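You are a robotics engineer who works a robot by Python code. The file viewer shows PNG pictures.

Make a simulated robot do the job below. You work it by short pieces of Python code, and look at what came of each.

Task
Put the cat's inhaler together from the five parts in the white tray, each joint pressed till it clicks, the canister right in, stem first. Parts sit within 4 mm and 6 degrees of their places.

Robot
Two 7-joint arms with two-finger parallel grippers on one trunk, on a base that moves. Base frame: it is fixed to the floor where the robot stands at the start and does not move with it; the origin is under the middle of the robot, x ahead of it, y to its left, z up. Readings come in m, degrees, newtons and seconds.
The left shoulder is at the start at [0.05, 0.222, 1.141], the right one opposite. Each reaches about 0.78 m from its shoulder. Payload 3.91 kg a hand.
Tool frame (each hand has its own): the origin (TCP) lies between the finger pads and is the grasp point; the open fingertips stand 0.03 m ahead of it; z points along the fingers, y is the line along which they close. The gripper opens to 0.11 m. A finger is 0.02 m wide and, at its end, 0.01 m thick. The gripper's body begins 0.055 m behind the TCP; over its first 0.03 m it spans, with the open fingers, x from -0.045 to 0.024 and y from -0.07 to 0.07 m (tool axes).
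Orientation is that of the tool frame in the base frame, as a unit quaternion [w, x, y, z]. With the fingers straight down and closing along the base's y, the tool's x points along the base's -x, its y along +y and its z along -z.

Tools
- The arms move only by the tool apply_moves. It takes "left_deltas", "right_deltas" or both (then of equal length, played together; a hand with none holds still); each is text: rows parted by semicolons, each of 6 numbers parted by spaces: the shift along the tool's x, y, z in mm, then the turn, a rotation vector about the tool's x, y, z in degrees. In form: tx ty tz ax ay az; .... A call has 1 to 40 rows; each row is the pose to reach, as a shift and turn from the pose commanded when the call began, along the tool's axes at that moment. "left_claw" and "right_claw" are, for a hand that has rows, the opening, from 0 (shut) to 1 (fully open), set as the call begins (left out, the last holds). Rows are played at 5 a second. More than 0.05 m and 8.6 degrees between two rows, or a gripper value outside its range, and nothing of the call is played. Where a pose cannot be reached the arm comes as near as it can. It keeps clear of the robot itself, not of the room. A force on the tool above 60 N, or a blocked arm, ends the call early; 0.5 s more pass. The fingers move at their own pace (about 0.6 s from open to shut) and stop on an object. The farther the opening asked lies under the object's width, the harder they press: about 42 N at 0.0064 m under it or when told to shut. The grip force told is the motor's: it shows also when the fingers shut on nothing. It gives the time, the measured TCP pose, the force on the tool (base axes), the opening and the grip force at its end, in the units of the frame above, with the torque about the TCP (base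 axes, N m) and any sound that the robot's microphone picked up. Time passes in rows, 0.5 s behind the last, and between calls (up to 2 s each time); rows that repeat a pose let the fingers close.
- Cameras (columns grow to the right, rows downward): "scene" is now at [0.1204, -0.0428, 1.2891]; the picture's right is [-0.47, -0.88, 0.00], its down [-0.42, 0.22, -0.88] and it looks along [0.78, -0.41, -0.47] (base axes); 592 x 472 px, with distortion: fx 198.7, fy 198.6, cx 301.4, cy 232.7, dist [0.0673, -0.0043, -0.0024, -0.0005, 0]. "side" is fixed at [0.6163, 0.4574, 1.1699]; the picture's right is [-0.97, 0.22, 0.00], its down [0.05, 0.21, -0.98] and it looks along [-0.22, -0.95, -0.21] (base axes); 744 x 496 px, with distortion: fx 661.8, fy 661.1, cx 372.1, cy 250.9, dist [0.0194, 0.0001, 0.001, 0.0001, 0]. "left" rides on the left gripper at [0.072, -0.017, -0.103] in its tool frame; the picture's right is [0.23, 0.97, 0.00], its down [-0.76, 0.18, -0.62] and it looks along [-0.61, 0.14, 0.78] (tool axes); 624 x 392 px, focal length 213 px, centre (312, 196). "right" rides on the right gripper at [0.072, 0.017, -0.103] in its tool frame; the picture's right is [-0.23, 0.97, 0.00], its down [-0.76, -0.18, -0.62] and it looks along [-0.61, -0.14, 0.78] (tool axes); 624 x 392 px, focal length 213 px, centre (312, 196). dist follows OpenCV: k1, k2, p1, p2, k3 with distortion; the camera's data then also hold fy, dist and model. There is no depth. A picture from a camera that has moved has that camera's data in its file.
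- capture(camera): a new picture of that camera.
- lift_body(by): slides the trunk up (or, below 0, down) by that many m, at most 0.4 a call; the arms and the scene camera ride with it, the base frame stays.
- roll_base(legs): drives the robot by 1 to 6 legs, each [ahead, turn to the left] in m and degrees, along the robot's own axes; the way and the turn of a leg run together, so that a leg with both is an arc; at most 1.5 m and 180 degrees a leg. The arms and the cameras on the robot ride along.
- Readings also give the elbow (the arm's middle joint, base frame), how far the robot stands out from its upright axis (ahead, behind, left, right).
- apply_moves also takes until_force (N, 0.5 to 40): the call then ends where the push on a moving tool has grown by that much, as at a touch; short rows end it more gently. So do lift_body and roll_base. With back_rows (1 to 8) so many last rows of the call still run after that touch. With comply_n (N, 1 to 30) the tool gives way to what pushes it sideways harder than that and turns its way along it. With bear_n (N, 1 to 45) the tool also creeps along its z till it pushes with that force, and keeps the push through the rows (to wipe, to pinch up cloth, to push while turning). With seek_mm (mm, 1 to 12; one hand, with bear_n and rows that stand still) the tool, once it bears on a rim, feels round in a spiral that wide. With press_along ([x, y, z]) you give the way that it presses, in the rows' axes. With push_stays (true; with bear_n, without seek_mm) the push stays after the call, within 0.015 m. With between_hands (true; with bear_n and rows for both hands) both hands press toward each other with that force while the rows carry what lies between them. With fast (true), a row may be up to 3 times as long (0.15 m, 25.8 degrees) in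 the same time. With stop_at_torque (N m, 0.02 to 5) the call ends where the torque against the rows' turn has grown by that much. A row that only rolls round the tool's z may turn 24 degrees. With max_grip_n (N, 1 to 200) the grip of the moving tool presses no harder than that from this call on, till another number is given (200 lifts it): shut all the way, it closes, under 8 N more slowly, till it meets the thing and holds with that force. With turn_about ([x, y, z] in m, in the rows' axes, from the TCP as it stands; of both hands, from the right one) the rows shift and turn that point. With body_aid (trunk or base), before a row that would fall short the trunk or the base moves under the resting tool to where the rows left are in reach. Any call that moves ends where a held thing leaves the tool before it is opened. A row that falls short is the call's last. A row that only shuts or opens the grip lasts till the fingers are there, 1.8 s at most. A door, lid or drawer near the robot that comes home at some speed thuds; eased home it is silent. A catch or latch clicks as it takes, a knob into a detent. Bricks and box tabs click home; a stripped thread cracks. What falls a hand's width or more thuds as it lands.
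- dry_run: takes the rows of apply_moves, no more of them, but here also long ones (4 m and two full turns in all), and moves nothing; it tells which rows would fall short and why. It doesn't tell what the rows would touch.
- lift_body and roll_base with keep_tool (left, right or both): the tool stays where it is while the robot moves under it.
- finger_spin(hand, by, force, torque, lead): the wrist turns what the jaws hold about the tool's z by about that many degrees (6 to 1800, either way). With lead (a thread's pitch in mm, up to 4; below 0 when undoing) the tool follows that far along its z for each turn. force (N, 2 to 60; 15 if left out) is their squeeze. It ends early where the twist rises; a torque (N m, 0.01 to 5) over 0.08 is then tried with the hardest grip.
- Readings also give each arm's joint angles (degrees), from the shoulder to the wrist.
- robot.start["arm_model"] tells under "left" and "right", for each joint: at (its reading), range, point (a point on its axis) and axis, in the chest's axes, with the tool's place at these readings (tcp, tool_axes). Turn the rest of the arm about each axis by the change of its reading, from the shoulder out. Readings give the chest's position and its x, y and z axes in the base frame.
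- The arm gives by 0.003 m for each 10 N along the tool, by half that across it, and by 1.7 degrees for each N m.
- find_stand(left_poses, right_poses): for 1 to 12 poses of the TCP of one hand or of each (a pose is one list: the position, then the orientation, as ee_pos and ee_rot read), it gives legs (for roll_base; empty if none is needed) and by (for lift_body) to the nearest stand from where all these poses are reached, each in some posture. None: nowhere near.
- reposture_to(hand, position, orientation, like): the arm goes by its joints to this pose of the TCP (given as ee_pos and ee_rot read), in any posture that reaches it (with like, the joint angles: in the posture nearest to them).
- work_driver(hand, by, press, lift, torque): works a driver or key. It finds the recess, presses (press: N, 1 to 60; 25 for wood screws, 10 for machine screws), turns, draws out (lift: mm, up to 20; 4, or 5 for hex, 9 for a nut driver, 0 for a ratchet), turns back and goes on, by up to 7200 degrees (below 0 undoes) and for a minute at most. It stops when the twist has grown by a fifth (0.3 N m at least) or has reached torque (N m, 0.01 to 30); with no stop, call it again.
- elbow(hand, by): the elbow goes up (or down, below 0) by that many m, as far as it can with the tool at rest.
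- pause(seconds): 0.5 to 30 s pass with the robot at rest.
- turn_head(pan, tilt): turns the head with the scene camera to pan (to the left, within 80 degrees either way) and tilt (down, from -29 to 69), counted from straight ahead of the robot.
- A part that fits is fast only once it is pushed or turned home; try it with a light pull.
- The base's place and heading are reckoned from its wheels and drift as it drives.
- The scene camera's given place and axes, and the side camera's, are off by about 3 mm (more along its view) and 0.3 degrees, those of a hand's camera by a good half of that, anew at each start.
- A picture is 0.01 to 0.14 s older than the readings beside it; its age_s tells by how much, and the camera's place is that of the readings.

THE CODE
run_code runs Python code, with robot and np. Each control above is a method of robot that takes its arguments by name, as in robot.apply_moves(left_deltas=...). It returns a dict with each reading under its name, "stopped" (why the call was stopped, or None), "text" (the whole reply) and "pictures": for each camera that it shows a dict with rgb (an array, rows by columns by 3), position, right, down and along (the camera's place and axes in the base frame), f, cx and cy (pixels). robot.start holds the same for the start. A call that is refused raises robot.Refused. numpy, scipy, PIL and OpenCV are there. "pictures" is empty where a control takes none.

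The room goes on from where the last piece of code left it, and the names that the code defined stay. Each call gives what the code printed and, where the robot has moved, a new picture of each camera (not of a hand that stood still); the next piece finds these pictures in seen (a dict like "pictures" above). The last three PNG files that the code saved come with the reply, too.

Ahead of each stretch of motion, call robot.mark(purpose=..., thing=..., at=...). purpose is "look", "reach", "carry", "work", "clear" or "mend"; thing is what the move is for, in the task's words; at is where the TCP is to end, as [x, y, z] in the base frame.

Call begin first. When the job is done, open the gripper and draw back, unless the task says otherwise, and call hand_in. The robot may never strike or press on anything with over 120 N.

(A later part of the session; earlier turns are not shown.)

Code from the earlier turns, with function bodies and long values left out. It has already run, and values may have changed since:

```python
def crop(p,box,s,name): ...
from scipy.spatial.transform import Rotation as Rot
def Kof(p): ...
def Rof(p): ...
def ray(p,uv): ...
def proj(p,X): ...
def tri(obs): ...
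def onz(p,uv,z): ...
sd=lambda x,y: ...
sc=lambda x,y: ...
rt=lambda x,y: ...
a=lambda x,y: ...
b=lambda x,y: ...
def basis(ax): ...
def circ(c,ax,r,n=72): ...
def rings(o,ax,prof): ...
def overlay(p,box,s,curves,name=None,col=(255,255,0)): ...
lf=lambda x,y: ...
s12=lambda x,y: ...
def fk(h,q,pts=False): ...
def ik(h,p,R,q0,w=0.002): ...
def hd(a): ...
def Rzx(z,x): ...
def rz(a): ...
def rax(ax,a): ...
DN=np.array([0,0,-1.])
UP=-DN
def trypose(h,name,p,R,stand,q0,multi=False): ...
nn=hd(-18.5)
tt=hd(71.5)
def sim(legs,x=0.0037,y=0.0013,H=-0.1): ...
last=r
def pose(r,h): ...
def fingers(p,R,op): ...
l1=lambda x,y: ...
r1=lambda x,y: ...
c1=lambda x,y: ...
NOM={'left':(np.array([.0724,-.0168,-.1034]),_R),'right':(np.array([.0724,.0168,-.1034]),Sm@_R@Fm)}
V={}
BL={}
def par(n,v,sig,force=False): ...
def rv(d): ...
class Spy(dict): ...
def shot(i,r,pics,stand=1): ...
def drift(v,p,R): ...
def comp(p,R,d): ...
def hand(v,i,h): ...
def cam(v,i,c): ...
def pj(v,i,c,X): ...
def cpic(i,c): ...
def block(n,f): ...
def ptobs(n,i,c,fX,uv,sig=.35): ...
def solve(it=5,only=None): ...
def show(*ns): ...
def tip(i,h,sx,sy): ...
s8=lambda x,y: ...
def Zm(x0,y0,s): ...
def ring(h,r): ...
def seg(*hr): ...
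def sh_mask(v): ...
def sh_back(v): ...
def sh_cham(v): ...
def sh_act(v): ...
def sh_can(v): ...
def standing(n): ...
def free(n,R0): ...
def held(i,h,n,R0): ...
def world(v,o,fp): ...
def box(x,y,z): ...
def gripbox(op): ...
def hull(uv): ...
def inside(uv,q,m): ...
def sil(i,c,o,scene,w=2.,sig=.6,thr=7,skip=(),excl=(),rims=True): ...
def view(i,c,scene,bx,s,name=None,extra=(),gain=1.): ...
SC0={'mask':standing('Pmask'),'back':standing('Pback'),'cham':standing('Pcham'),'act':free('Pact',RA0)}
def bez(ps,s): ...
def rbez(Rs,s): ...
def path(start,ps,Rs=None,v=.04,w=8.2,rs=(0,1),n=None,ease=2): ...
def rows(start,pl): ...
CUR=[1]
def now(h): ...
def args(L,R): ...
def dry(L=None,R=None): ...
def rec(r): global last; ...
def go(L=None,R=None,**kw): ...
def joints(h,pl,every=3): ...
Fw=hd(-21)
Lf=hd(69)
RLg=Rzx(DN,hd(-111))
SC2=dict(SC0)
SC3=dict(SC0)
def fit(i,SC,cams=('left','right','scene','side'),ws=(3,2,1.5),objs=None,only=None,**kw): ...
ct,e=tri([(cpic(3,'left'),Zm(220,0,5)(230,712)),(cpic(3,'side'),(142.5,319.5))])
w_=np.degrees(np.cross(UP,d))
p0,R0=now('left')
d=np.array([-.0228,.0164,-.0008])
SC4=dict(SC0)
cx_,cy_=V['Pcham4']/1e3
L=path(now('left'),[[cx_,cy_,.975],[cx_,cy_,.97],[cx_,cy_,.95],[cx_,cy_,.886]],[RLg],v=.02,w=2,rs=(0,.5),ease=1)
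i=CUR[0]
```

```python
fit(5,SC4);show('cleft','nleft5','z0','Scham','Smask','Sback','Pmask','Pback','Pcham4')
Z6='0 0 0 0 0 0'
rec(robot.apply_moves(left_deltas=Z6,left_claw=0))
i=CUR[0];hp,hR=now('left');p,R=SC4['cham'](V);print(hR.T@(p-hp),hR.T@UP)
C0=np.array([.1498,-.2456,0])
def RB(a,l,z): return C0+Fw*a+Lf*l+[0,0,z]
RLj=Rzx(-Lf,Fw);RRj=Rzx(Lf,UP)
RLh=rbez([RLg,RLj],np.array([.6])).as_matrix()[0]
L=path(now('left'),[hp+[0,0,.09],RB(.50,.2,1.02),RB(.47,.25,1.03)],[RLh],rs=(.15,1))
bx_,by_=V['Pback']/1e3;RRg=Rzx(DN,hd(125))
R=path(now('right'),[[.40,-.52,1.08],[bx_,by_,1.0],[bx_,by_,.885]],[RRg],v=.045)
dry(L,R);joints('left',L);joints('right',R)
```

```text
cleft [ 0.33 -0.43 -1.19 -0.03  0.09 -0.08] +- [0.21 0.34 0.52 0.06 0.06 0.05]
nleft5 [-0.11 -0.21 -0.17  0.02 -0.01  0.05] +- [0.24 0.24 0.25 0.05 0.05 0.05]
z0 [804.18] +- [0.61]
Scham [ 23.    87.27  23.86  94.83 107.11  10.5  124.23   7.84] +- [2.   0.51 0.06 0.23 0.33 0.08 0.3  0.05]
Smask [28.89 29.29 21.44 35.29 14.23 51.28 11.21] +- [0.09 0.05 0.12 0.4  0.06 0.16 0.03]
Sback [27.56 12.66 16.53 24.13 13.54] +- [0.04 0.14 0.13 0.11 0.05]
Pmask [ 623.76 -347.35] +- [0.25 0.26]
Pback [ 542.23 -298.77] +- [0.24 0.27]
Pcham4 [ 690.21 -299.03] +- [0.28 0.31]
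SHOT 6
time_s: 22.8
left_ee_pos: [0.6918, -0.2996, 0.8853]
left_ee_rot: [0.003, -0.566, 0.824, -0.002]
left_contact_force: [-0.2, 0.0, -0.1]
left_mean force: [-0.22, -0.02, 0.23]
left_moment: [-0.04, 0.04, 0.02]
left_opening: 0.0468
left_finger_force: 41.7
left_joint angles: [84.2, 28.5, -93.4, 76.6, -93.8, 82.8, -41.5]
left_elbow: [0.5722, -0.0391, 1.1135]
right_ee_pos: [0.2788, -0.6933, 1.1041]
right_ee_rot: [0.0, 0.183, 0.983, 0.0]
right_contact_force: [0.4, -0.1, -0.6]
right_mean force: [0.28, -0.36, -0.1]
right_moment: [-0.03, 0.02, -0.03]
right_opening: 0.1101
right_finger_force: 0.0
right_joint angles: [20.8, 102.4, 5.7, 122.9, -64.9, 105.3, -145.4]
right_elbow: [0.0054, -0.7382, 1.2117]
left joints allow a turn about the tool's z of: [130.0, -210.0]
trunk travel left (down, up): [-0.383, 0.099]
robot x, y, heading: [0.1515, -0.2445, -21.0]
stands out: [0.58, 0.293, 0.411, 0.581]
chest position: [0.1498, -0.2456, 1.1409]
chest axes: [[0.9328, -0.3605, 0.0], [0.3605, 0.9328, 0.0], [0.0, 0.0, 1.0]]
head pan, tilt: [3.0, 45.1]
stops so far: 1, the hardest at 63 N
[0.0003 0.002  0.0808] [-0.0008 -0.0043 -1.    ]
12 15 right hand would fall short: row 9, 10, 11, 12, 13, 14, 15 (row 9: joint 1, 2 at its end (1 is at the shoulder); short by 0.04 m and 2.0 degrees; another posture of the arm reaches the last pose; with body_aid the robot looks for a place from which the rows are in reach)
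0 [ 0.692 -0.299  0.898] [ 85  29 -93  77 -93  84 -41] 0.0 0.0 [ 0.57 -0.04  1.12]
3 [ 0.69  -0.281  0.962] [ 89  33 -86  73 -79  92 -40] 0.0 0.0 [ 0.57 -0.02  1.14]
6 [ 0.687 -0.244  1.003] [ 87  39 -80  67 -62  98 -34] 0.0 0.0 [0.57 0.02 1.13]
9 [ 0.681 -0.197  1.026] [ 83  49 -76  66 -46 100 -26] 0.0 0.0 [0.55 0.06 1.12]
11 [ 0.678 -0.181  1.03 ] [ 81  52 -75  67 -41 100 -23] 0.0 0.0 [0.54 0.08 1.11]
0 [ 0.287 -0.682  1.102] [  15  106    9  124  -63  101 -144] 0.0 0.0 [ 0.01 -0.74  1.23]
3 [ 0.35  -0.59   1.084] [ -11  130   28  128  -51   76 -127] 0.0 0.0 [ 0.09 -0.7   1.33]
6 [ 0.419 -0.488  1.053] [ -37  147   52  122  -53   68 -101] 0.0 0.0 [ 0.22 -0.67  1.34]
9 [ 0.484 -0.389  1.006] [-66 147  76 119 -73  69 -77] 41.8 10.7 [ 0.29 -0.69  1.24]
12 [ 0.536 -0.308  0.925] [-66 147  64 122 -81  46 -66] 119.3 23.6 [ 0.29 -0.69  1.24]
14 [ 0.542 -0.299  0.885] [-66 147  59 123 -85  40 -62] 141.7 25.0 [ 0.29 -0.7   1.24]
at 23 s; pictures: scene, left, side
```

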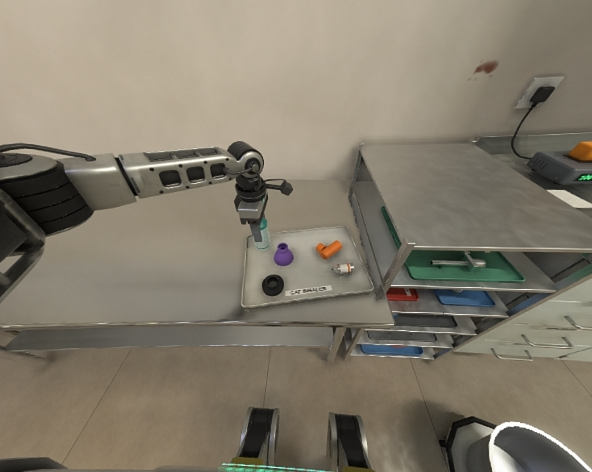

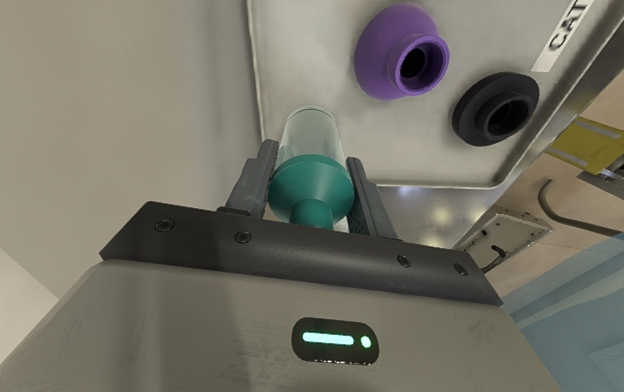

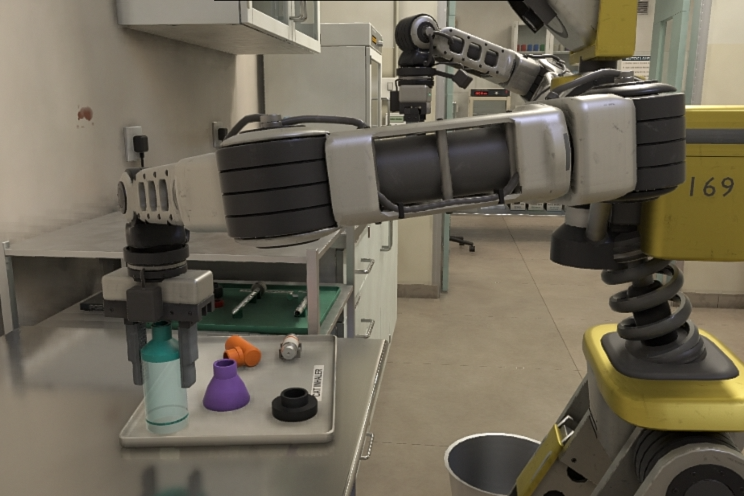

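```python
robot.mark(purpose='carry',thing='the chamber',at=list(L[-1][0]))
go(L)
c=np.array(last['chest position']);W=np.array(last['chest axes']).T
pt=np.array([bx_,by_,.92])
q1,ep,er=ik('right',W.T@(pt-c),W.T@RRg,np.array([80,0,-88,77,-100,89,-75.]),w=.002);print(q1,ep,er)
q0=np.array(last['right_joint angles'])
for s in np.linspace(0,1,11):
    p,R_,pp=fk('right',q0+(q1-q0)*s,True);print(np.round(W@p+c,3),np.round((W@R_)[:,2],2),np.round(W@pp[3]+c,2))
par('Hcham',[0,0,81,0,0,0],[2,.5,.7,1.5,.5,.1])
RfL=np.diag([1,-1,-1.])
def scene_now(i,**kw):
    d=dict(SC0);d.update(kw);return d
i=CUR[0];SC=scene_now(i,cham=held(i,'left','Hcham',RfL))
view(i,'left',SC,(220,60,420,260),6,'a.png');
```

```text
SHOT 7
time_s: 25.7
left_ee_pos: [0.6781, -0.1816, 1.0307]
left_ee_rot: [0.473, 0.738, -0.473, -0.089]
left_contact_force: [-0.9, 0.3, -1.3]
left_moment: [0.0, -0.04, -0.01]
left_opening: 0.0468
left_finger_force: 42.3
left_joint angles: [79.0, 52.1, -72.4, 66.7, -41.9, 100.5, -22.3]
left_elbow: [0.5371, 0.0829, 1.1087]
right_ee_pos: [0.2788, -0.6932, 1.1042]
right_ee_rot: [0.0, 0.183, 0.983, 0.0]
right_contact_force: [0.7, 1.1, 0.8]
right_moment: [-0.01, 0.0, -0.02]
right_opening: 0.1101
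right_finger_force: 0.0
right_joint angles: [20.8, 102.4, 5.7, 122.9, -64.9, 105.3, -145.4]
right_elbow: [0.0054, -0.7382, 1.2117]
left joints allow a turn about the tool's z of: [160.0, -210.0]
trunk travel left (down, up): [-0.383, 0.099]
robot x, y, heading: [0.1515, -0.2445, -21.0]
stands out: [0.597, 0.293, 0.511, 0.581]
chest position: [0.1498, -0.2456, 1.1409]
chest axes: [[0.9328, -0.3605, 0.0], [0.3605, 0.9328, 0.0], [0.0, 0.0, 1.0]]
head pan, tilt: [3.0, 45.1]
stops so far: 1, the hardest at 63 N
[ 82.092   -1.6325 -87.1011  84.4967 -98.1759  92.3335 -60.3722] 0.001981658659781595 0.0006350042016831287
[ 0.279 -0.693  1.104] [ 0. -0. -1.] [ 0.01 -0.74  1.21]
[ 0.304 -0.698  1.071] [ 0.07  0.15 -0.99] [ 0.02 -0.75  1.16]
[ 0.337 -0.689  1.037] [ 0.1   0.29 -0.95] [ 0.05 -0.76  1.11]
[ 0.377 -0.665  1.006] [ 0.1   0.4  -0.91] [ 0.09 -0.76  1.07]
[ 0.419 -0.626  0.981] [ 0.07  0.47 -0.88] [ 0.14 -0.75  1.04]
[ 0.458 -0.576  0.963] [ 0.02  0.5  -0.86] [ 0.19 -0.74  1.03]
[ 0.491 -0.517  0.951] [-0.04  0.49 -0.87] [ 0.25 -0.71  1.02]
[ 0.515 -0.455  0.943] [-0.09  0.43 -0.9 ] [ 0.3  -0.68  1.03]
[ 0.53  -0.395  0.936] [-0.11  0.32 -0.94] [ 0.34 -0.64  1.05]
[ 0.538 -0.342  0.928] [-0.08  0.17 -0.98] [ 0.38 -0.6   1.07]
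[ 0.542 -0.299  0.92 ] [-0.  0. -1.] [ 0.4  -0.55  1.1 ]
at 26 s; pictures: scene, left, side, a.png
```

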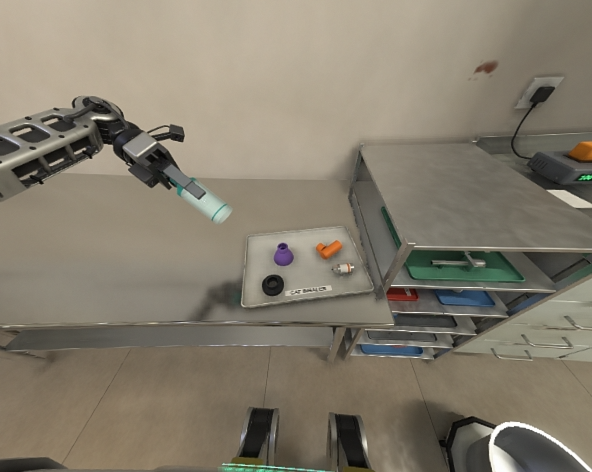

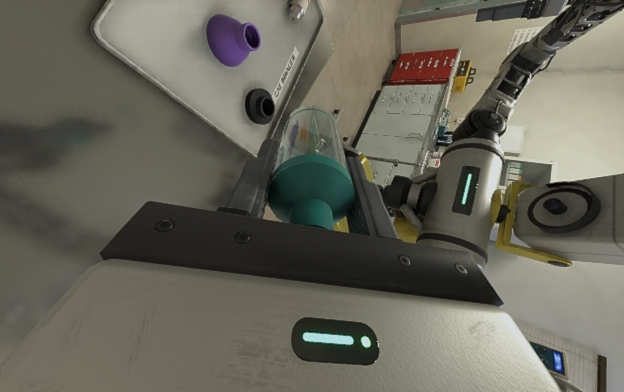

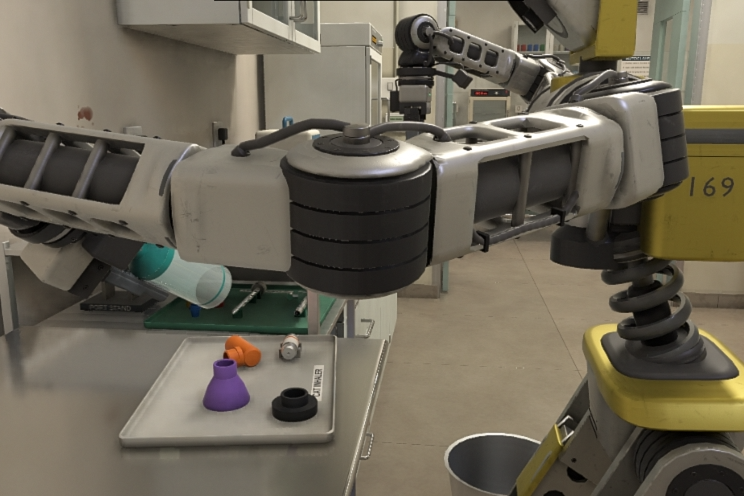

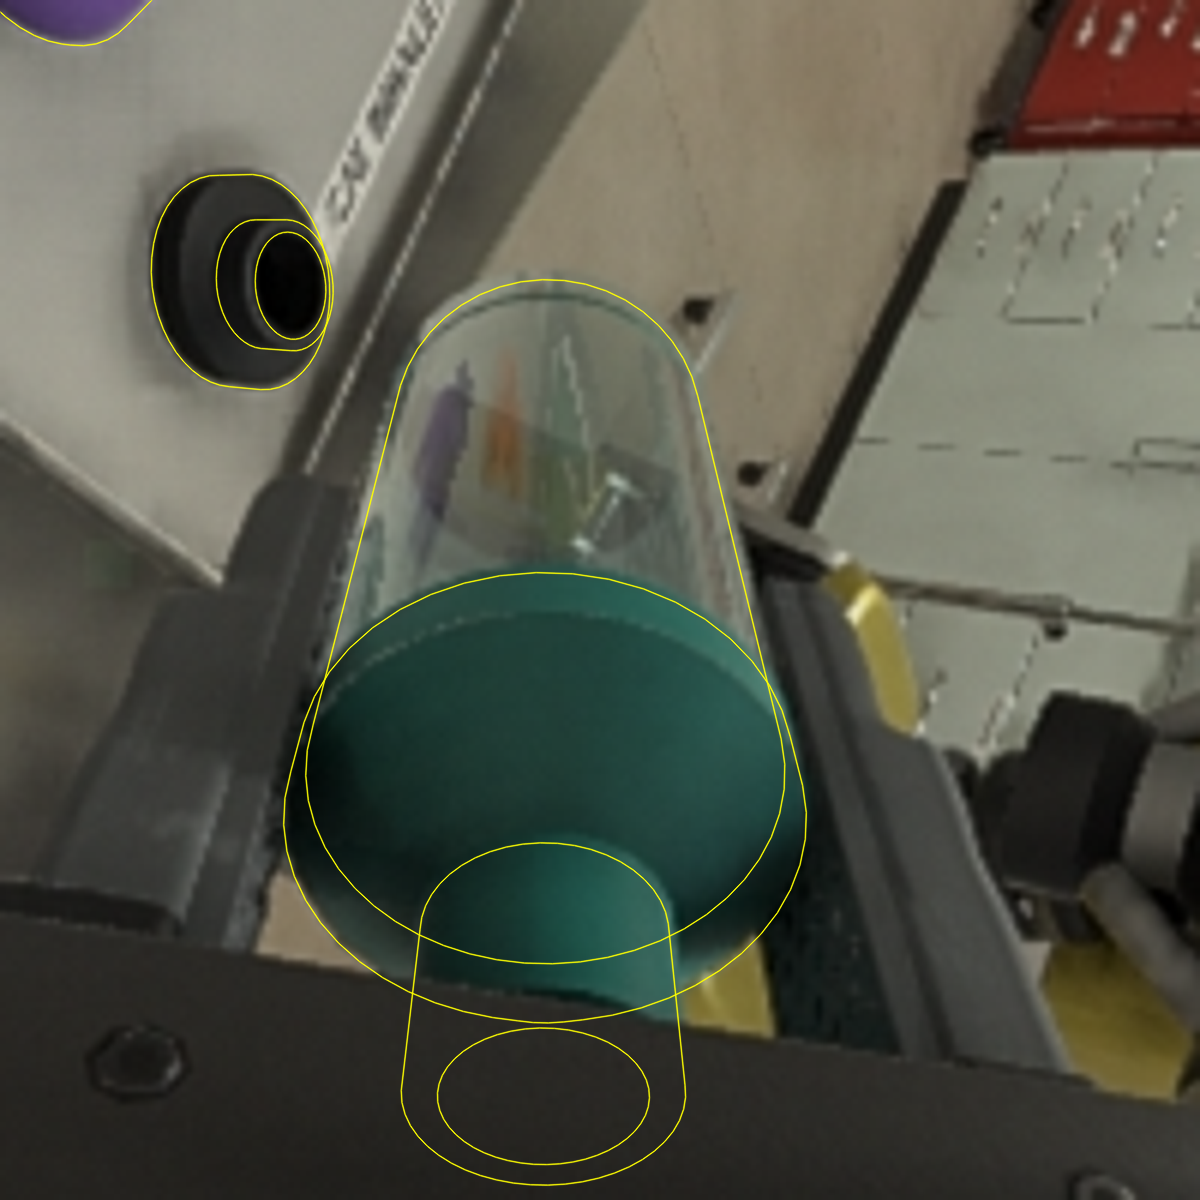

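```python
from scipy.spatial import cKDTree
def boxpts(x,y,z,d=.006):
    g=[np.linspace(min(a),max(a),max(2,int(abs(a[1]-a[0])/d)+2)) for a in(x,y,z)]
    G=np.stack(np.meshgrid(*g,indexing='ij'),-1);m=np.ones(G.shape[:3],bool);m[1:-1,1:-1,1:-1]=False;return G[m]
def cylpts(r,z0,z1,d=6): return np.vstack([ring(z,r) for z in np.linspace(z0,z1,int(abs(z1-z0)/d)+2)]+[ring(z,rr) for z in(z0,z1) for rr in np.arange(0,r,d)])
def handpts(h,op,fing=True):
    B=[boxpts((-.025,.025),(-.066,.066),(-.1,-.054)),boxpts((-.046,0),(-.03,.03),(-.1,-.054)),cylpts(45,-100,-150),cylpts(58,-150,-240)]
    if fing:
        for s in(1,-1): B+=[boxpts((-.0105,.0105),(s*op/2,s*(op/2+.011)),(0,.0305),.003),boxpts((-.013,.013),(s*op/2,s*(op/2+.018)),(-.07,.006),.004)]
    B.append(boxpts((-.022,.022),(-.022,.022),(-.027,.005))@NOM[h][1].T+NOM[h][0])
    return np.vstack(B)
def tf(pts,pr): return pts@pr[1].T+pr[0]
def clr(a,b): return cKDTree(b).query(a)[0].min()
def dtrol(X):
    n_=X@nn;t_=X@tt;return np.linalg.norm(np.c_[np.maximum(.635-n_,0),np.maximum(t_+.43,0),np.maximum(X[:,2]-.94,0)],axis=1).min()
def objpts(o,fp):
    P_={'cham':[cylpts(24,0,95),cylpts(11,95,124)],'mask':[cylpts(29,0,15),cylpts(22,15,30),cylpts(14.3,30,52)],'back':[cylpts(27.5,0,13),cylpts(16.5,13,24)],'act':[cylpts(14.2,-14,50,3),cylpts(14,0,32,3)@rv([0,90,0]).T],'can':[cylpts(11.5,0,55,3)]}[o]
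    return tf(np.vstack(P_),fp(V) if callable(fp) else fp)
HP=handpts('right',.11);chp=objpts('cham',SC['cham'])
for pt in([.45,-.40,1.04],[.47,-.36,1.02],[.43,-.38,1.0],[.47,-.36,1.05]):
    q1,ep,er=ik('right',W.T@(pt-c),W.T@Rzx(DN,hd(135)),np.array([90,5,-88,100,-90,95,-75.]),w=.002);out=[]
    for s in np.linspace(0,1,21):
        p,R_=fk('right',q0+(q1-q0)*s);X=tf(HP,(W@p+c,W@R_));out.append([dtrol(X),clr(X,chp),X[:,2].min(),(W@p+c)[2]])
    print(pt,np.round(q1),np.min(out,0))
```

```text
[0.45, -0.4, 1.04] [ 97.  23. -80. 114. -78.  99. -64.] [0.0991 0.1639 0.9882 1.04  ]
[0.47, -0.36, 1.02] [ 95.  14. -82. 108. -82.  97. -62.] [0.0825 0.1197 0.9758 1.02  ]
[0.43, -0.38, 1.0] [ 93.  21. -83. 119. -83.  95. -57.] [0.0999 0.1629 0.9695 1.    ]
[0.47, -0.36, 1.05] [ 99.  14. -80. 106. -78.  99. -62.] [0.0902 0.1251 0.9895 1.0451]
at 26 s; pictures: none, as the robot has not moved
```

```python
def quat(R):
    x,y,z,w=Rot.from_matrix(R).as_quat();return [float(w),float(x),float(y),float(z)]
pt=np.array([.45,-.39,1.02]);Rt=Rzx(DN,hd(140))
q1,ep,er=ik('right',W.T@(pt-c),W.T@Rt,np.array([90,5,-88,100,-90,95,-75.]),w=.002)
robot.mark(purpose='reach',thing='the black back piece',at=[bx_,by_,.848])
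rec(robot.reposture_to(hand='right',position=[float(x) for x in pt],orientation=quat(Rt),like=[float(x) for x in q1]))
i=CUR[0];SC=scene_now(i,cham=held(i,'left','Hcham',RfL))
view(i,'right',SC,(160,30,460,260),4,'a.png');
RRg=Rzx(DN,hd(140))
R=path(now('right'),[[bx_-.03,by_-.03,.96],[bx_,by_,.92],[bx_,by_,.878]],[RRg],v=.035)
dry(None,R);joints('right',R);print(min(clr(tf(handpts('right',.06),x),chp) for x in R))
```

```text
SHOT 8
time_s: 28.8
left_ee_pos: [0.678, -0.1815, 1.0309]
left_ee_rot: [0.473, 0.738, -0.473, -0.089]
left_contact_force: [0.1, 0.7, -0.5]
left_moment: [0.02, 0.01, 0.0]
left_opening: 0.0468
left_finger_force: 42.0
left_joint angles: [80.2, 52.3, -74.5, 66.7, -40.8, 100.0, -22.8]
left_elbow: [0.5381, 0.0807, 1.1111]
right_ee_pos: [0.4506, -0.3899, 1.02]
right_ee_rot: [0.0, 0.34, 0.94, -0.003]
right_contact_force: [0.5, 0.3, 0.8]
right_moment: [0.0, -0.02, 0.02]
right_opening: 0.1101
right_finger_force: 0.1
right_joint angles: [94.4, 21.0, -80.6, 114.4, -81.5, 98.5, -66.9]
right_elbow: [0.3486, -0.6557, 1.1649]
trunk travel left (down, up): [-0.383, 0.099]
robot x, y, heading: [0.1515, -0.2445, -21.0]
stands out: [0.597, 0.293, 0.51, 0.367]
chest position: [0.1497, -0.2455, 1.1404]
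chest axes: [[0.9328, -0.3605, 0.0001], [0.3605, 0.9328, -0.0001], [-0.0001, 0.0001, 1.0]]
head pan, tilt: [3.0, 45.1]
stops so far: 1, the hardest at 63 N
0 8 every row is in reach
0 [ 0.457 -0.384  1.014] [ 94  20 -82 113 -83  98 -67] 0.0 0.0 [ 0.35 -0.65  1.16]
3 [ 0.506 -0.334  0.96 ] [ 90   8 -88  98 -90  92 -71] 0.0 0.0 [ 0.39 -0.6   1.14]
6 [ 0.542 -0.299  0.889] [ 83  -2 -94  84 -96  85 -75] 0.0 0.0 [ 0.4  -0.55  1.1 ]
7 [ 0.542 -0.299  0.878] [ 82  -2 -95  83 -97  84 -75] 0.0 0.0 [ 0.4  -0.55  1.1 ]
0.035925739729752965
at 29 s; pictures: scene, right, side, a.png
```

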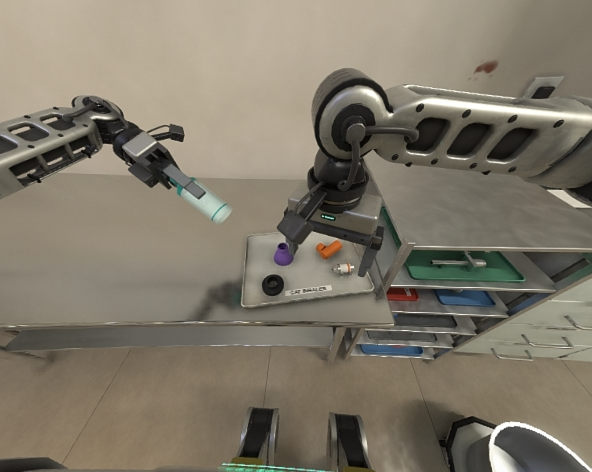

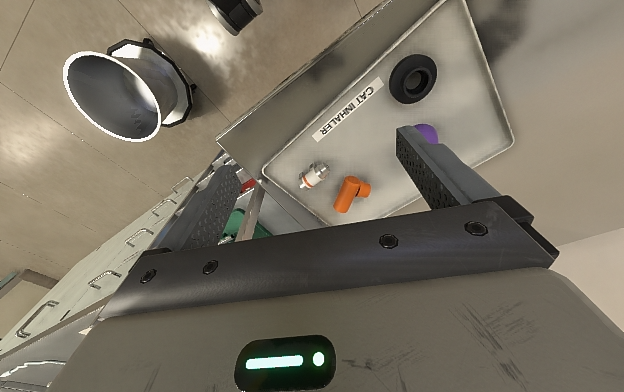

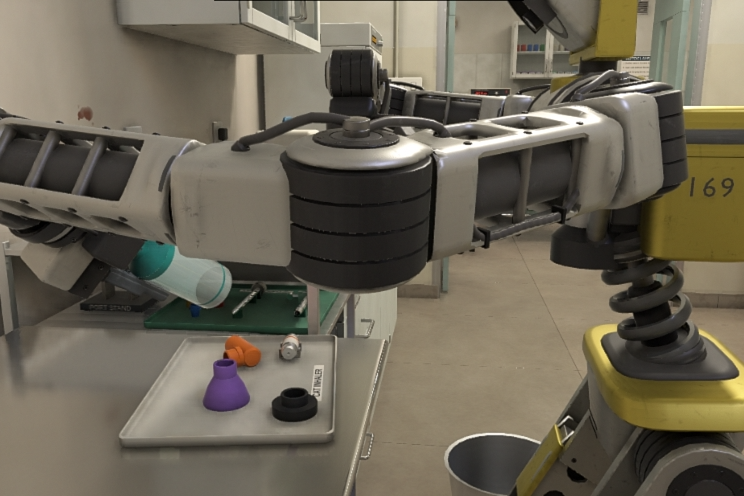

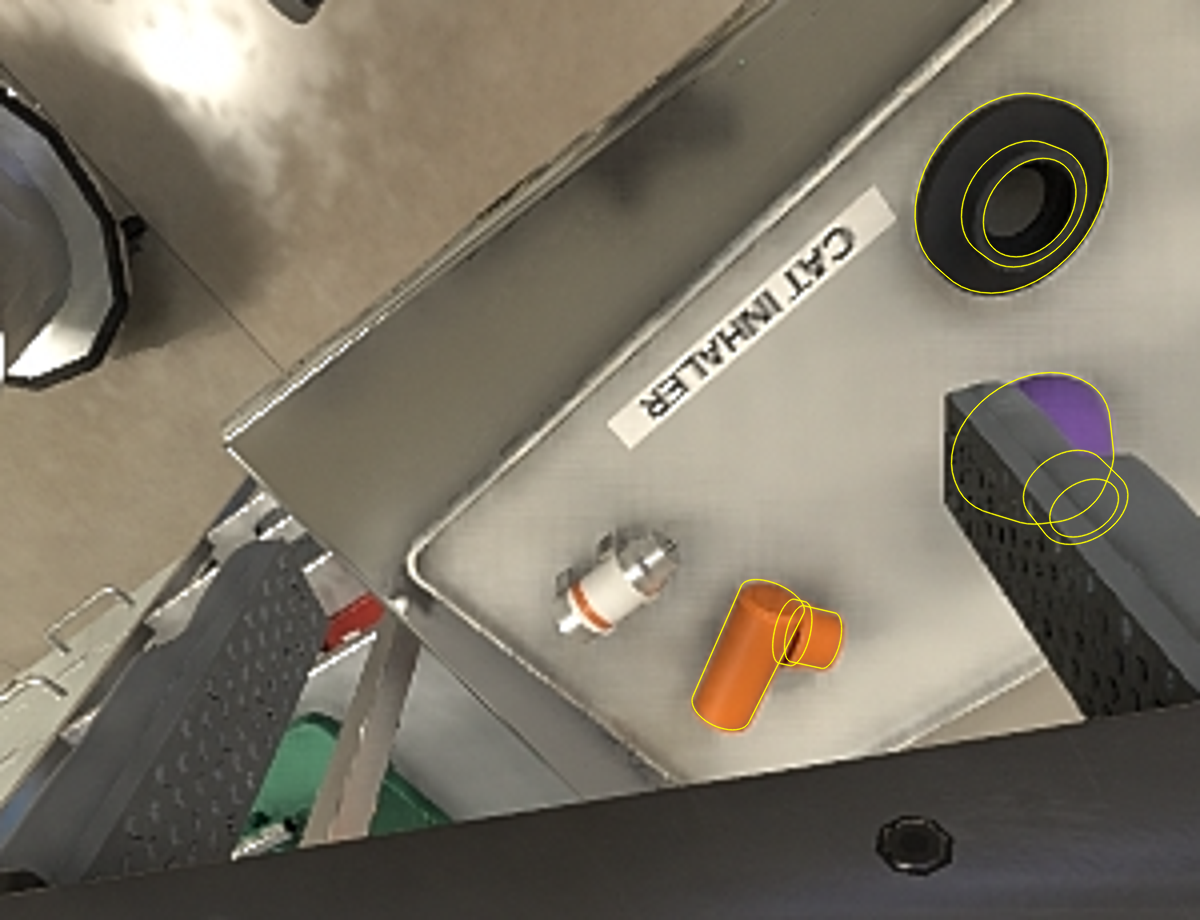

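```python
for i in(7,8):
    fit(i,scene_now(i,cham=held(i,'left','Hcham',RfL)),cams=('left','right','scene') if i==8 else ('left',),ws=(2,1.5),objs=('back','act','cham') if i==8 else ('back','mask','cham'))
R=path(now('right'),[[bx_-.035,by_-.035,.95],[bx_,by_,.91],[bx_,by_,.875]],[RRg],v=.033)
go(None,R,right_claw=.5)
i=CUR[0];SC=scene_now(i,cham=held(i,'left','Hcham',RfL))
view(i,'right',SC,(210,50,430,240),6,'a.png',gain=1.5);
```

```text
SHOT 9
time_s: 31.1
left_ee_pos: [0.6781, -0.1815, 1.0307]
left_ee_rot: [0.473, 0.738, -0.473, -0.089]
left_contact_force: [0.4, -1.2, 0.1]
left_moment: [0.01, -0.01, -0.02]
left_opening: 0.0468
left_finger_force: 42.1
left_joint angles: [80.2, 52.3, -74.5, 66.7, -40.8, 100.0, -22.8]
left_elbow: [0.5381, 0.0807, 1.1111]
right_ee_pos: [0.5417, -0.298, 0.8758]
right_ee_rot: [-0.001, 0.341, 0.94, 0.0]
right_contact_force: [-0.1, 0.1, 0.4]
right_moment: [0.04, -0.01, -0.01]
right_opening: 0.0549
right_finger_force: 0.2
right_joint angles: [81.1, -2.2, -94.3, 82.6, -98.3, 84.9, -75.8]
right_elbow: [0.4004, -0.5487, 1.0924]
right joints allow a turn about the tool's z of: [250.0, -90.0]
trunk travel left (down, up): [-0.383, 0.099]
robot x, y, heading: [0.1515, -0.2445, -21.0]
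stands out: [0.597, 0.293, 0.51, 0.293]
chest position: [0.1498, -0.2456, 1.1405]
chest axes: [[0.9328, -0.3605, 0.0], [0.3605, 0.9328, 0.0], [0.0, 0.0, 1.0]]
head pan, tilt: [3.0, 45.1]
stops so far: 1, the hardest at 63 N
at 31 s; pictures: scene, right, side, a.png
```

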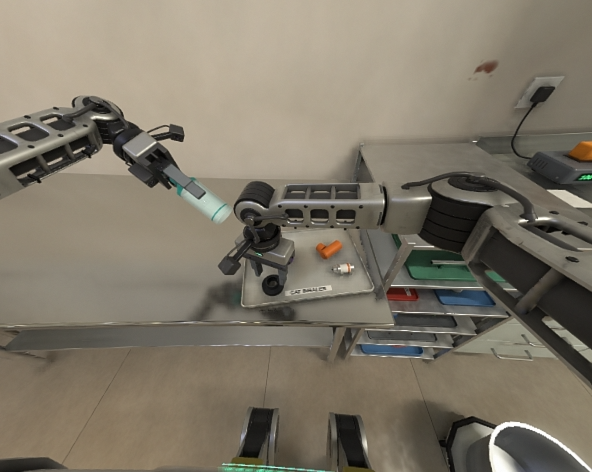

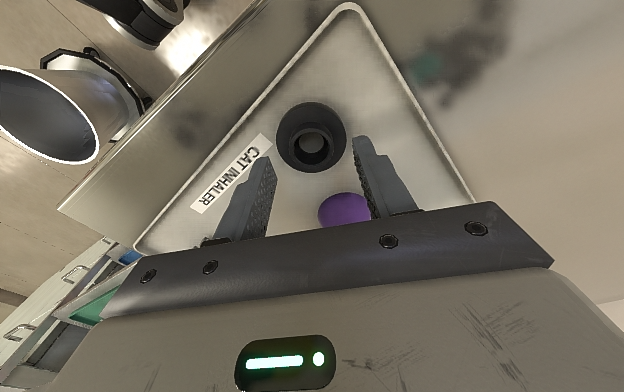

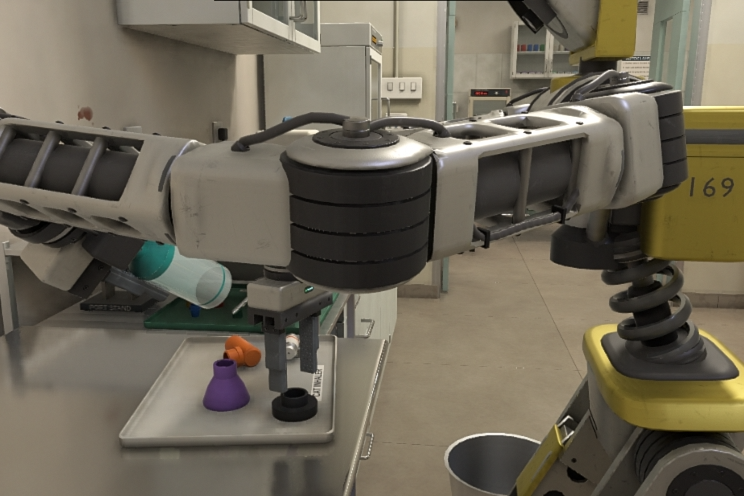

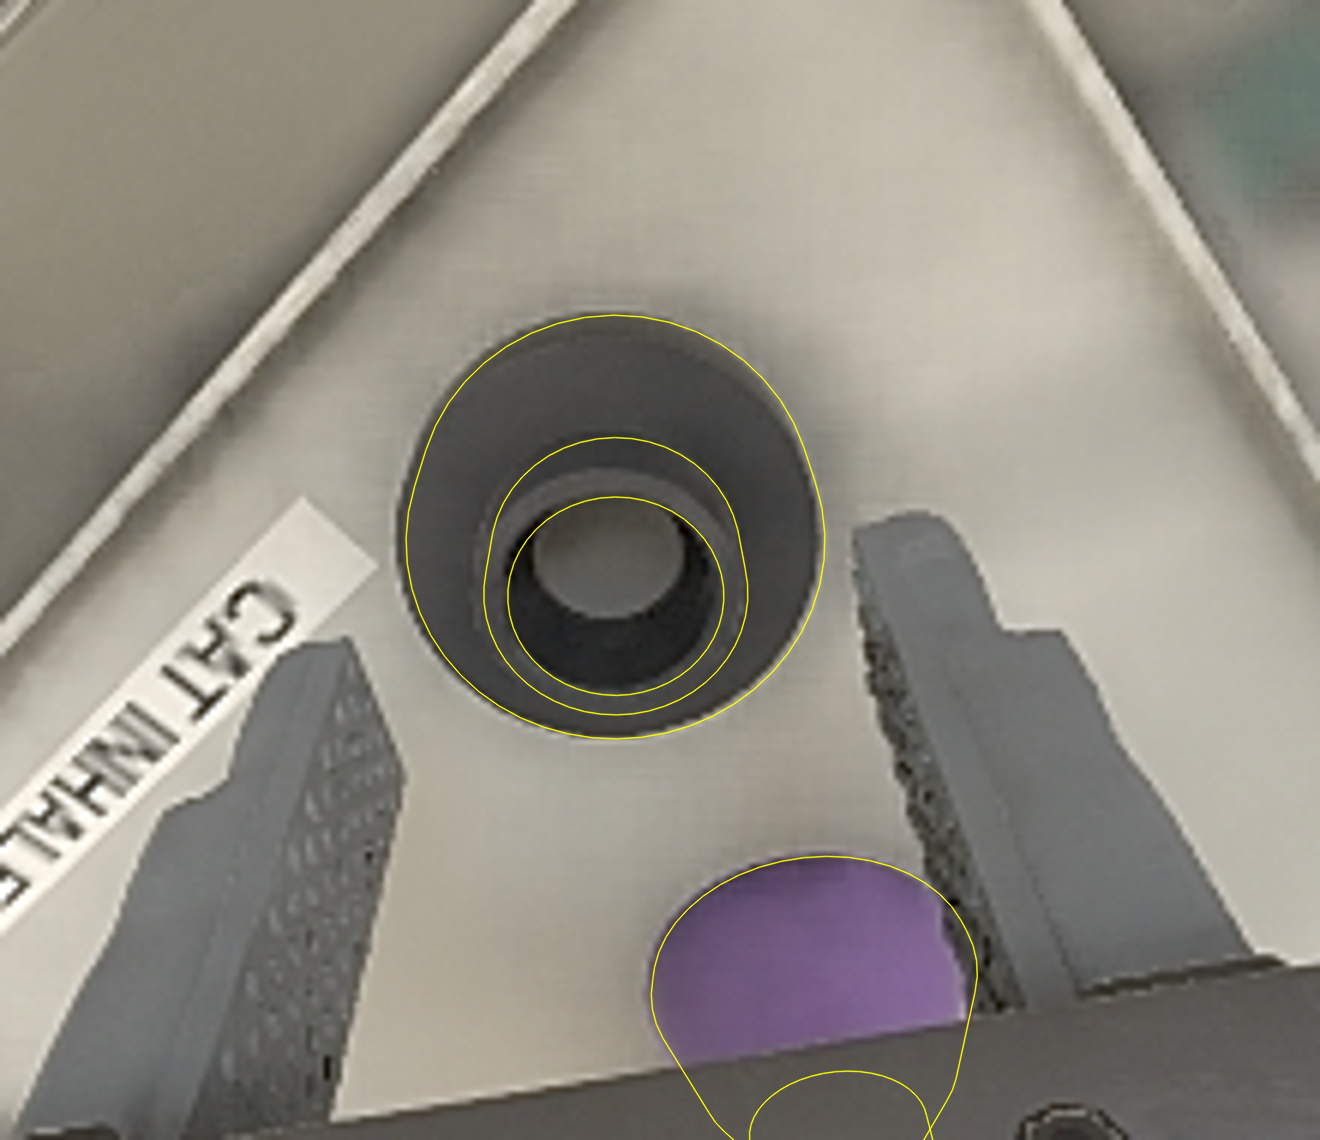

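```python
fit(9,SC,cams=('right','left'),ws=(2,1.5),objs=('back','mask'));show('cright','nright9','z0','Sback','Pback','Pmask','Hcham')
bx_,by_=V['Pback']/1e3;zt=(V['z0'][0]+V['Sback'][1])/1e3+.030
R=path(now('right'),[[bx_,by_,.86],[bx_,by_,zt+.0002]],[RRg],v=.005,ease=1)
r=go(None,R,right_claw=.4,until_force=3)
i=CUR[0];SC=scene_now(i,cham=held(i,'left','Hcham',RfL))
view(i,'right',SC,(210,50,430,240),6,'a.png',gain=1.5);view(i,'side',SC,(250,360,340,440),10,'b.png',gain=1.8);
```

```text
cright [-0.21 -0.49  5.6   0.01  0.07  0.03] +- [0.18 0.28 0.38 0.06 0.05 0.04]
nright9 [-0.5   0.57  0.02 -0.03 -0.   -0.  ] +- [0.22 0.2  0.27 0.06 0.06 0.06]
z0 [803.94] +- [0.32]
Sback [27.55 12.7  16.62 24.01 13.47] +- [0.04 0.13 0.12 0.1  0.04]
Pback [ 542.21 -298.99] +- [0.17 0.18]
Pmask [ 623.78 -347.5 ] +- [0.18 0.18]
Hcham [ 0.9   0.01 81.15 -0.21  0.11  0.  ] +- [0.78 0.47 0.4  0.35 0.46 0.1 ]
SHOT 10
time_s: 32.9
left_ee_pos: [0.6781, -0.1816, 1.0307]
left_ee_rot: [0.473, 0.738, -0.473, -0.089]
left_contact_force: [0.0, 0.0, -0.4]
left_moment: [0.02, -0.02, -0.02]
left_opening: 0.0468
left_finger_force: 41.9
left_joint angles: [80.2, 52.3, -74.5, 66.7, -40.8, 100.0, -22.8]
left_elbow: [0.5381, 0.0807, 1.1111]
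right_ee_pos: [0.5427, -0.3001, 0.8479]
right_ee_rot: [0.0, 0.346, 0.938, 0.001]
right_contact_force: [-0.6, 0.2, -0.7]
right_moment: [-0.02, 0.05, 0.0]
right_opening: 0.0437
right_finger_force: 0.0
right_joint angles: [78.5, -2.2, -96.6, 81.1, -100.5, 82.2, -76.1]
right_elbow: [0.4001, -0.5482, 1.0785]
right joints allow a turn about the tool's z of: [270.0, -90.0]
trunk travel left (down, up): [-0.383, 0.099]
robot x, y, heading: [0.1515, -0.2445, -21.0]
stands out: [0.597, 0.293, 0.51, 0.293]
chest position: [0.1498, -0.2456, 1.1405]
chest axes: [[0.9328, -0.3605, 0.0], [0.3605, 0.9328, 0.0001], [0.0, -0.0001, 1.0]]
head pan, tilt: [3.0, 45.1]
stops so far: 1, the hardest at 63 N
at 33 s; pictures: scene, right, side, a.png, b.png
```

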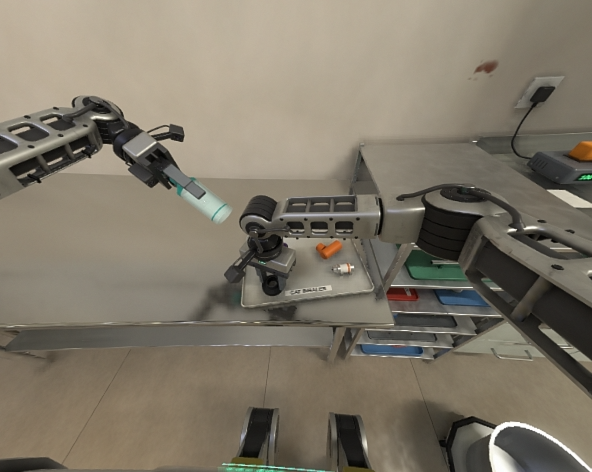

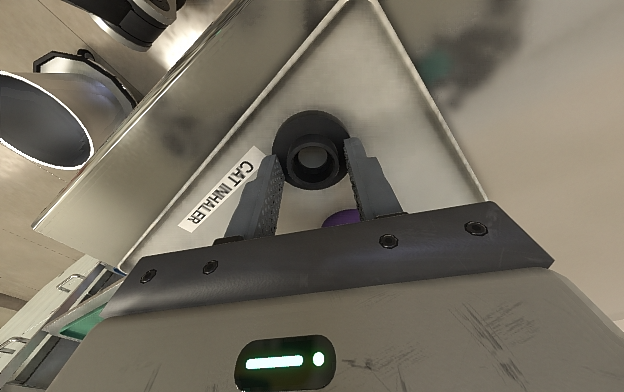

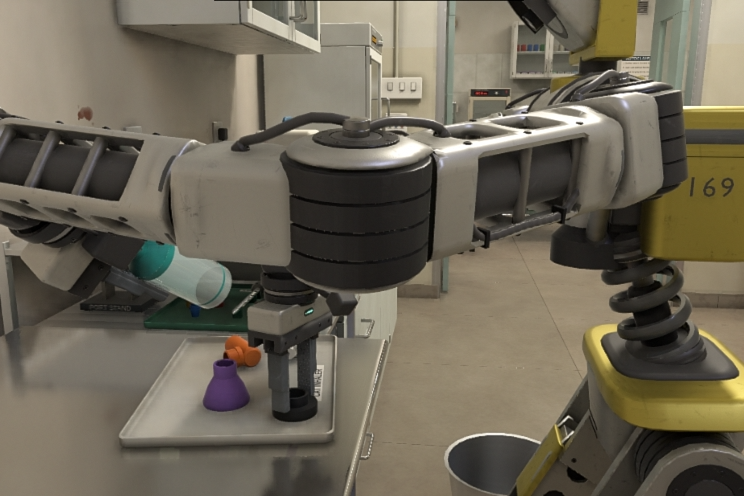

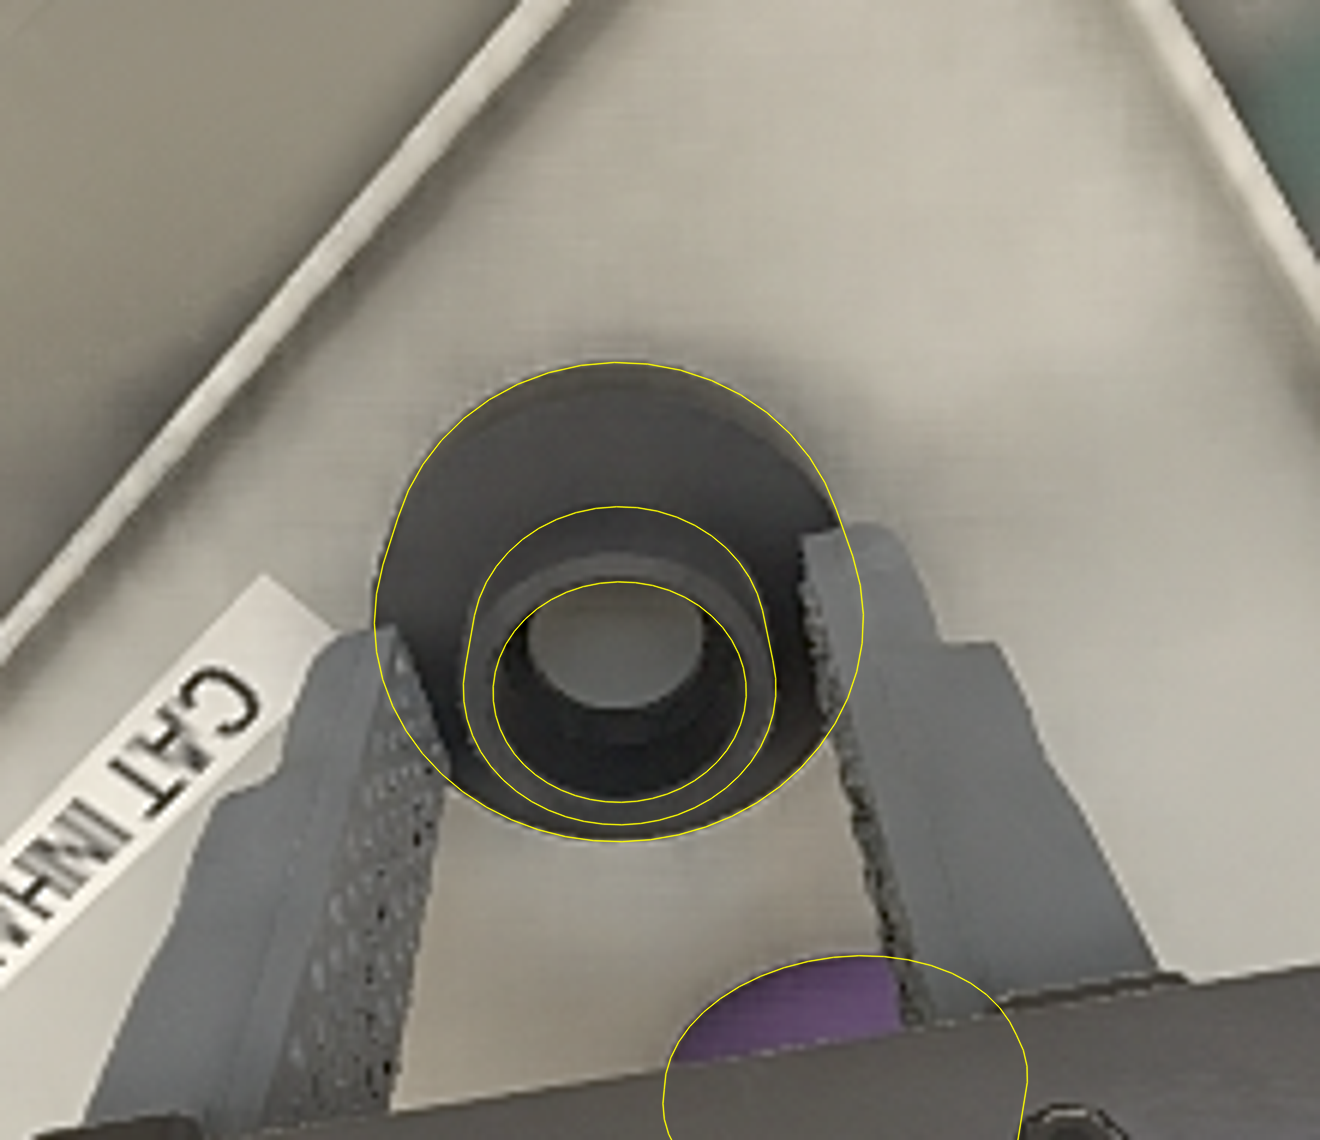

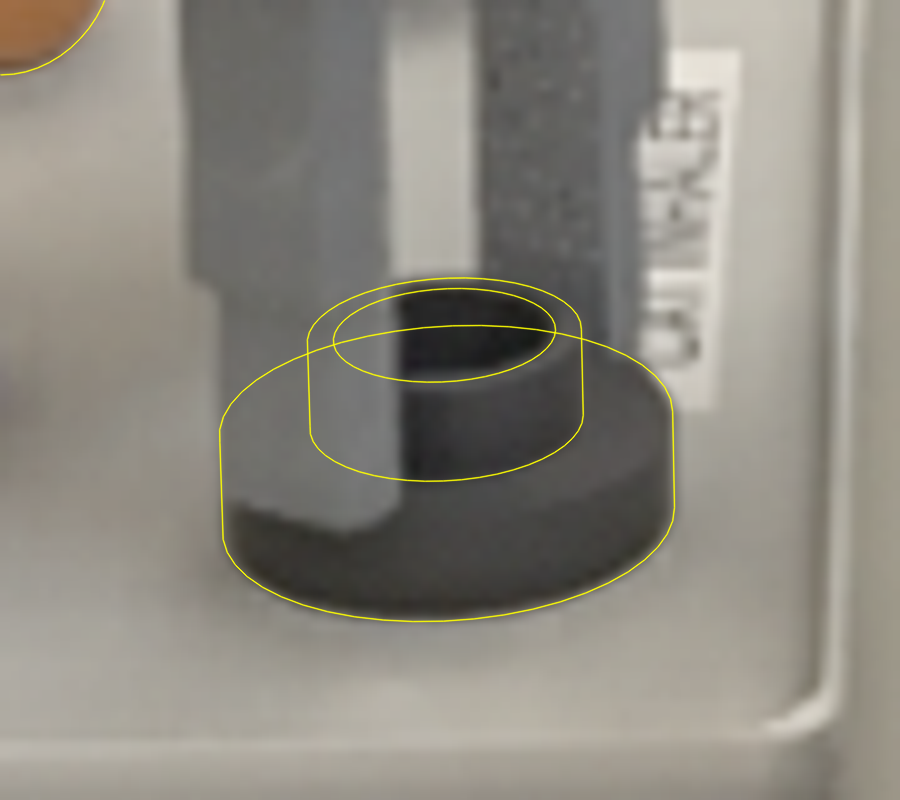

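```python
fit(10,SC,cams=('right',),ws=(2,1.5),objs=('back','mask'))
hp,hR=now('right');p,_=SC0['back'](V);d=hR.T@(p-hp)*1e3;print(d)
row='%.2f %.2f %.2f 0 0 0'%(d[0],d[1],min(1.2,d[2]-42.8))
rec(robot.apply_moves(right_deltas='; '.join([row]*2),right_claw=0))
hp,hR=now('right');print(hR.T@(p-hp)*1e3,hR.T@UP)
par('Hback',[0,0,42.8,0,0,0],[1,.3,.5,.4,.4,.1])
J=RB(.42,.03,1.02)
L=path(now('left'),[RB(.44,.24,1.025),J+Lf*(.081+.02)],[RLj],n=16,rs=(0,.7))
R=path(now('right'),[hp+[0,0,.09],J-Lf*.05-[0,0,.03],J-Lf*.043],[RRj],rs=(.12,1),n=16)
dry(L,R);joints('left',L);joints('right',R)
n=max(len(L),len(R));pad=lambda a:a+[a[-1]]*(n-len(a))
LP=np.vstack([handpts('left',.047),objpts('cham',(V['Hcham'][:3]/1e3,RfL))]);RP=np.vstack([handpts('right',.033),objpts('back',(V['Hback'][:3]/1e3,RfL))])
print(np.array([clr(tf(LP,a),tf(RP,b)) for a,b in zip(pad(L),pad(R))]))
```

```text
[ 1.261   0.709  43.7175]
SHOT 11
time_s: 33.5
left_ee_pos: [0.6778, -0.1819, 1.0308]
left_ee_rot: [0.472, 0.739, -0.473, -0.089]
left_contact_force: [0.7, -0.4, -0.3]
left_moment: [0.0, 0.0, 0.01]
left_opening: 0.0468
left_finger_force: 42.2
left_joint angles: [80.2, 52.3, -74.5, 66.7, -40.8, 100.0, -22.9]
left_elbow: [0.5381, 0.0807, 1.1111]
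right_ee_pos: [0.5429, -0.2987, 0.8466]
right_ee_rot: [0.003, 0.346, 0.938, 0.0]
right_contact_force: [-0.9, -3.4, 4.8]
right_moment: [-0.03, -0.08, -0.07]
right_opening: 0.0326
right_finger_force: 41.1
right_joint angles: [78.5, -2.5, -96.6, 81.0, -100.7, 82.2, -75.7]
right_elbow: [0.4002, -0.5434, 1.0803]
right joints allow a turn about the tool's z of: [270.0, -90.0]
trunk travel left (down, up): [-0.383, 0.099]
robot x, y, heading: [0.1515, -0.2445, -21.0]
stands out: [0.597, 0.293, 0.51, 0.293]
chest position: [0.1494, -0.2459, 1.1405]
chest axes: [[0.9327, -0.3606, 0.0003], [0.3606, 0.9327, 0.0004], [-0.0004, -0.0003, 1.0]]
head pan, tilt: [3.0, 45.1]
stops so far: 1, the hardest at 63 N
[ 0.6606 -0.3382 43.4848] [-0.0052  0.0023 -1.    ]
16 17 every row is in reach
0 [ 0.676 -0.181  1.03 ] [ 80  53 -74  67 -40  99 -22] 0.0 0.0 [0.54 0.08 1.11]
3 [ 0.665 -0.184  1.028] [ 75  57 -74  72 -32  93 -17] 0.0 0.0 [0.53 0.1  1.1 ]
6 [ 0.651 -0.193  1.026] [ 70  61 -73  78 -23  84 -13] 0.0 0.0 [0.51 0.12 1.09]
9 [ 0.634 -0.209  1.024] [ 64  65 -72  87 -15  73 -11] 0.0 0.0 [0.49 0.14 1.08]
12 [ 0.612 -0.239  1.022] [ 59  66 -72  96  -8  61 -11] 0.0 0.0 [0.49 0.15 1.07]
15 [ 0.589 -0.274  1.02 ] [ 59  63 -73 102  -9  53 -10] 0.0 0.0 [0.49 0.14 1.07]
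0 [ 0.543 -0.3    0.86 ] [  80   -2  -96   82 -100   83  -75] 0.0 0.0 [ 0.4  -0.55  1.09]
3 [ 0.541 -0.318  0.909] [ 79   8 -86  88 -91  81 -73] 0.0 0.0 [ 0.38 -0.6   1.09]
6 [ 0.54  -0.346  0.946] [ 74  21 -76  93 -80  75 -72] 0.0 0.0 [ 0.34 -0.65  1.07]
9 [ 0.538 -0.377  0.976] [ 65  31 -66  96 -68  67 -72] 0.0 0.0 [ 0.29 -0.69  1.04]
12 [ 0.537 -0.401  1.001] [ 54  38 -57  99 -57  57 -72] 0.0 0.0 [ 0.25 -0.7   1.01]
15 [ 0.537 -0.409  1.018] [ 43  40 -50 104 -48  46 -72] 0.0 0.0 [ 0.21 -0.7   0.97]
16 [ 0.537 -0.408  1.02 ] [ 41  40 -49 104 -47  44 -72] 0.0 0.0 [ 0.21 -0.7   0.97]
[0.0398 0.0422 0.0412 0.0454 0.0519 0.0581 0.0675 0.0806 0.0769 0.0694 0.0633 0.0583 0.0471 0.0329 0.0241 0.0193 0.0201]
at 34 s; pictures: scene, right, side
```

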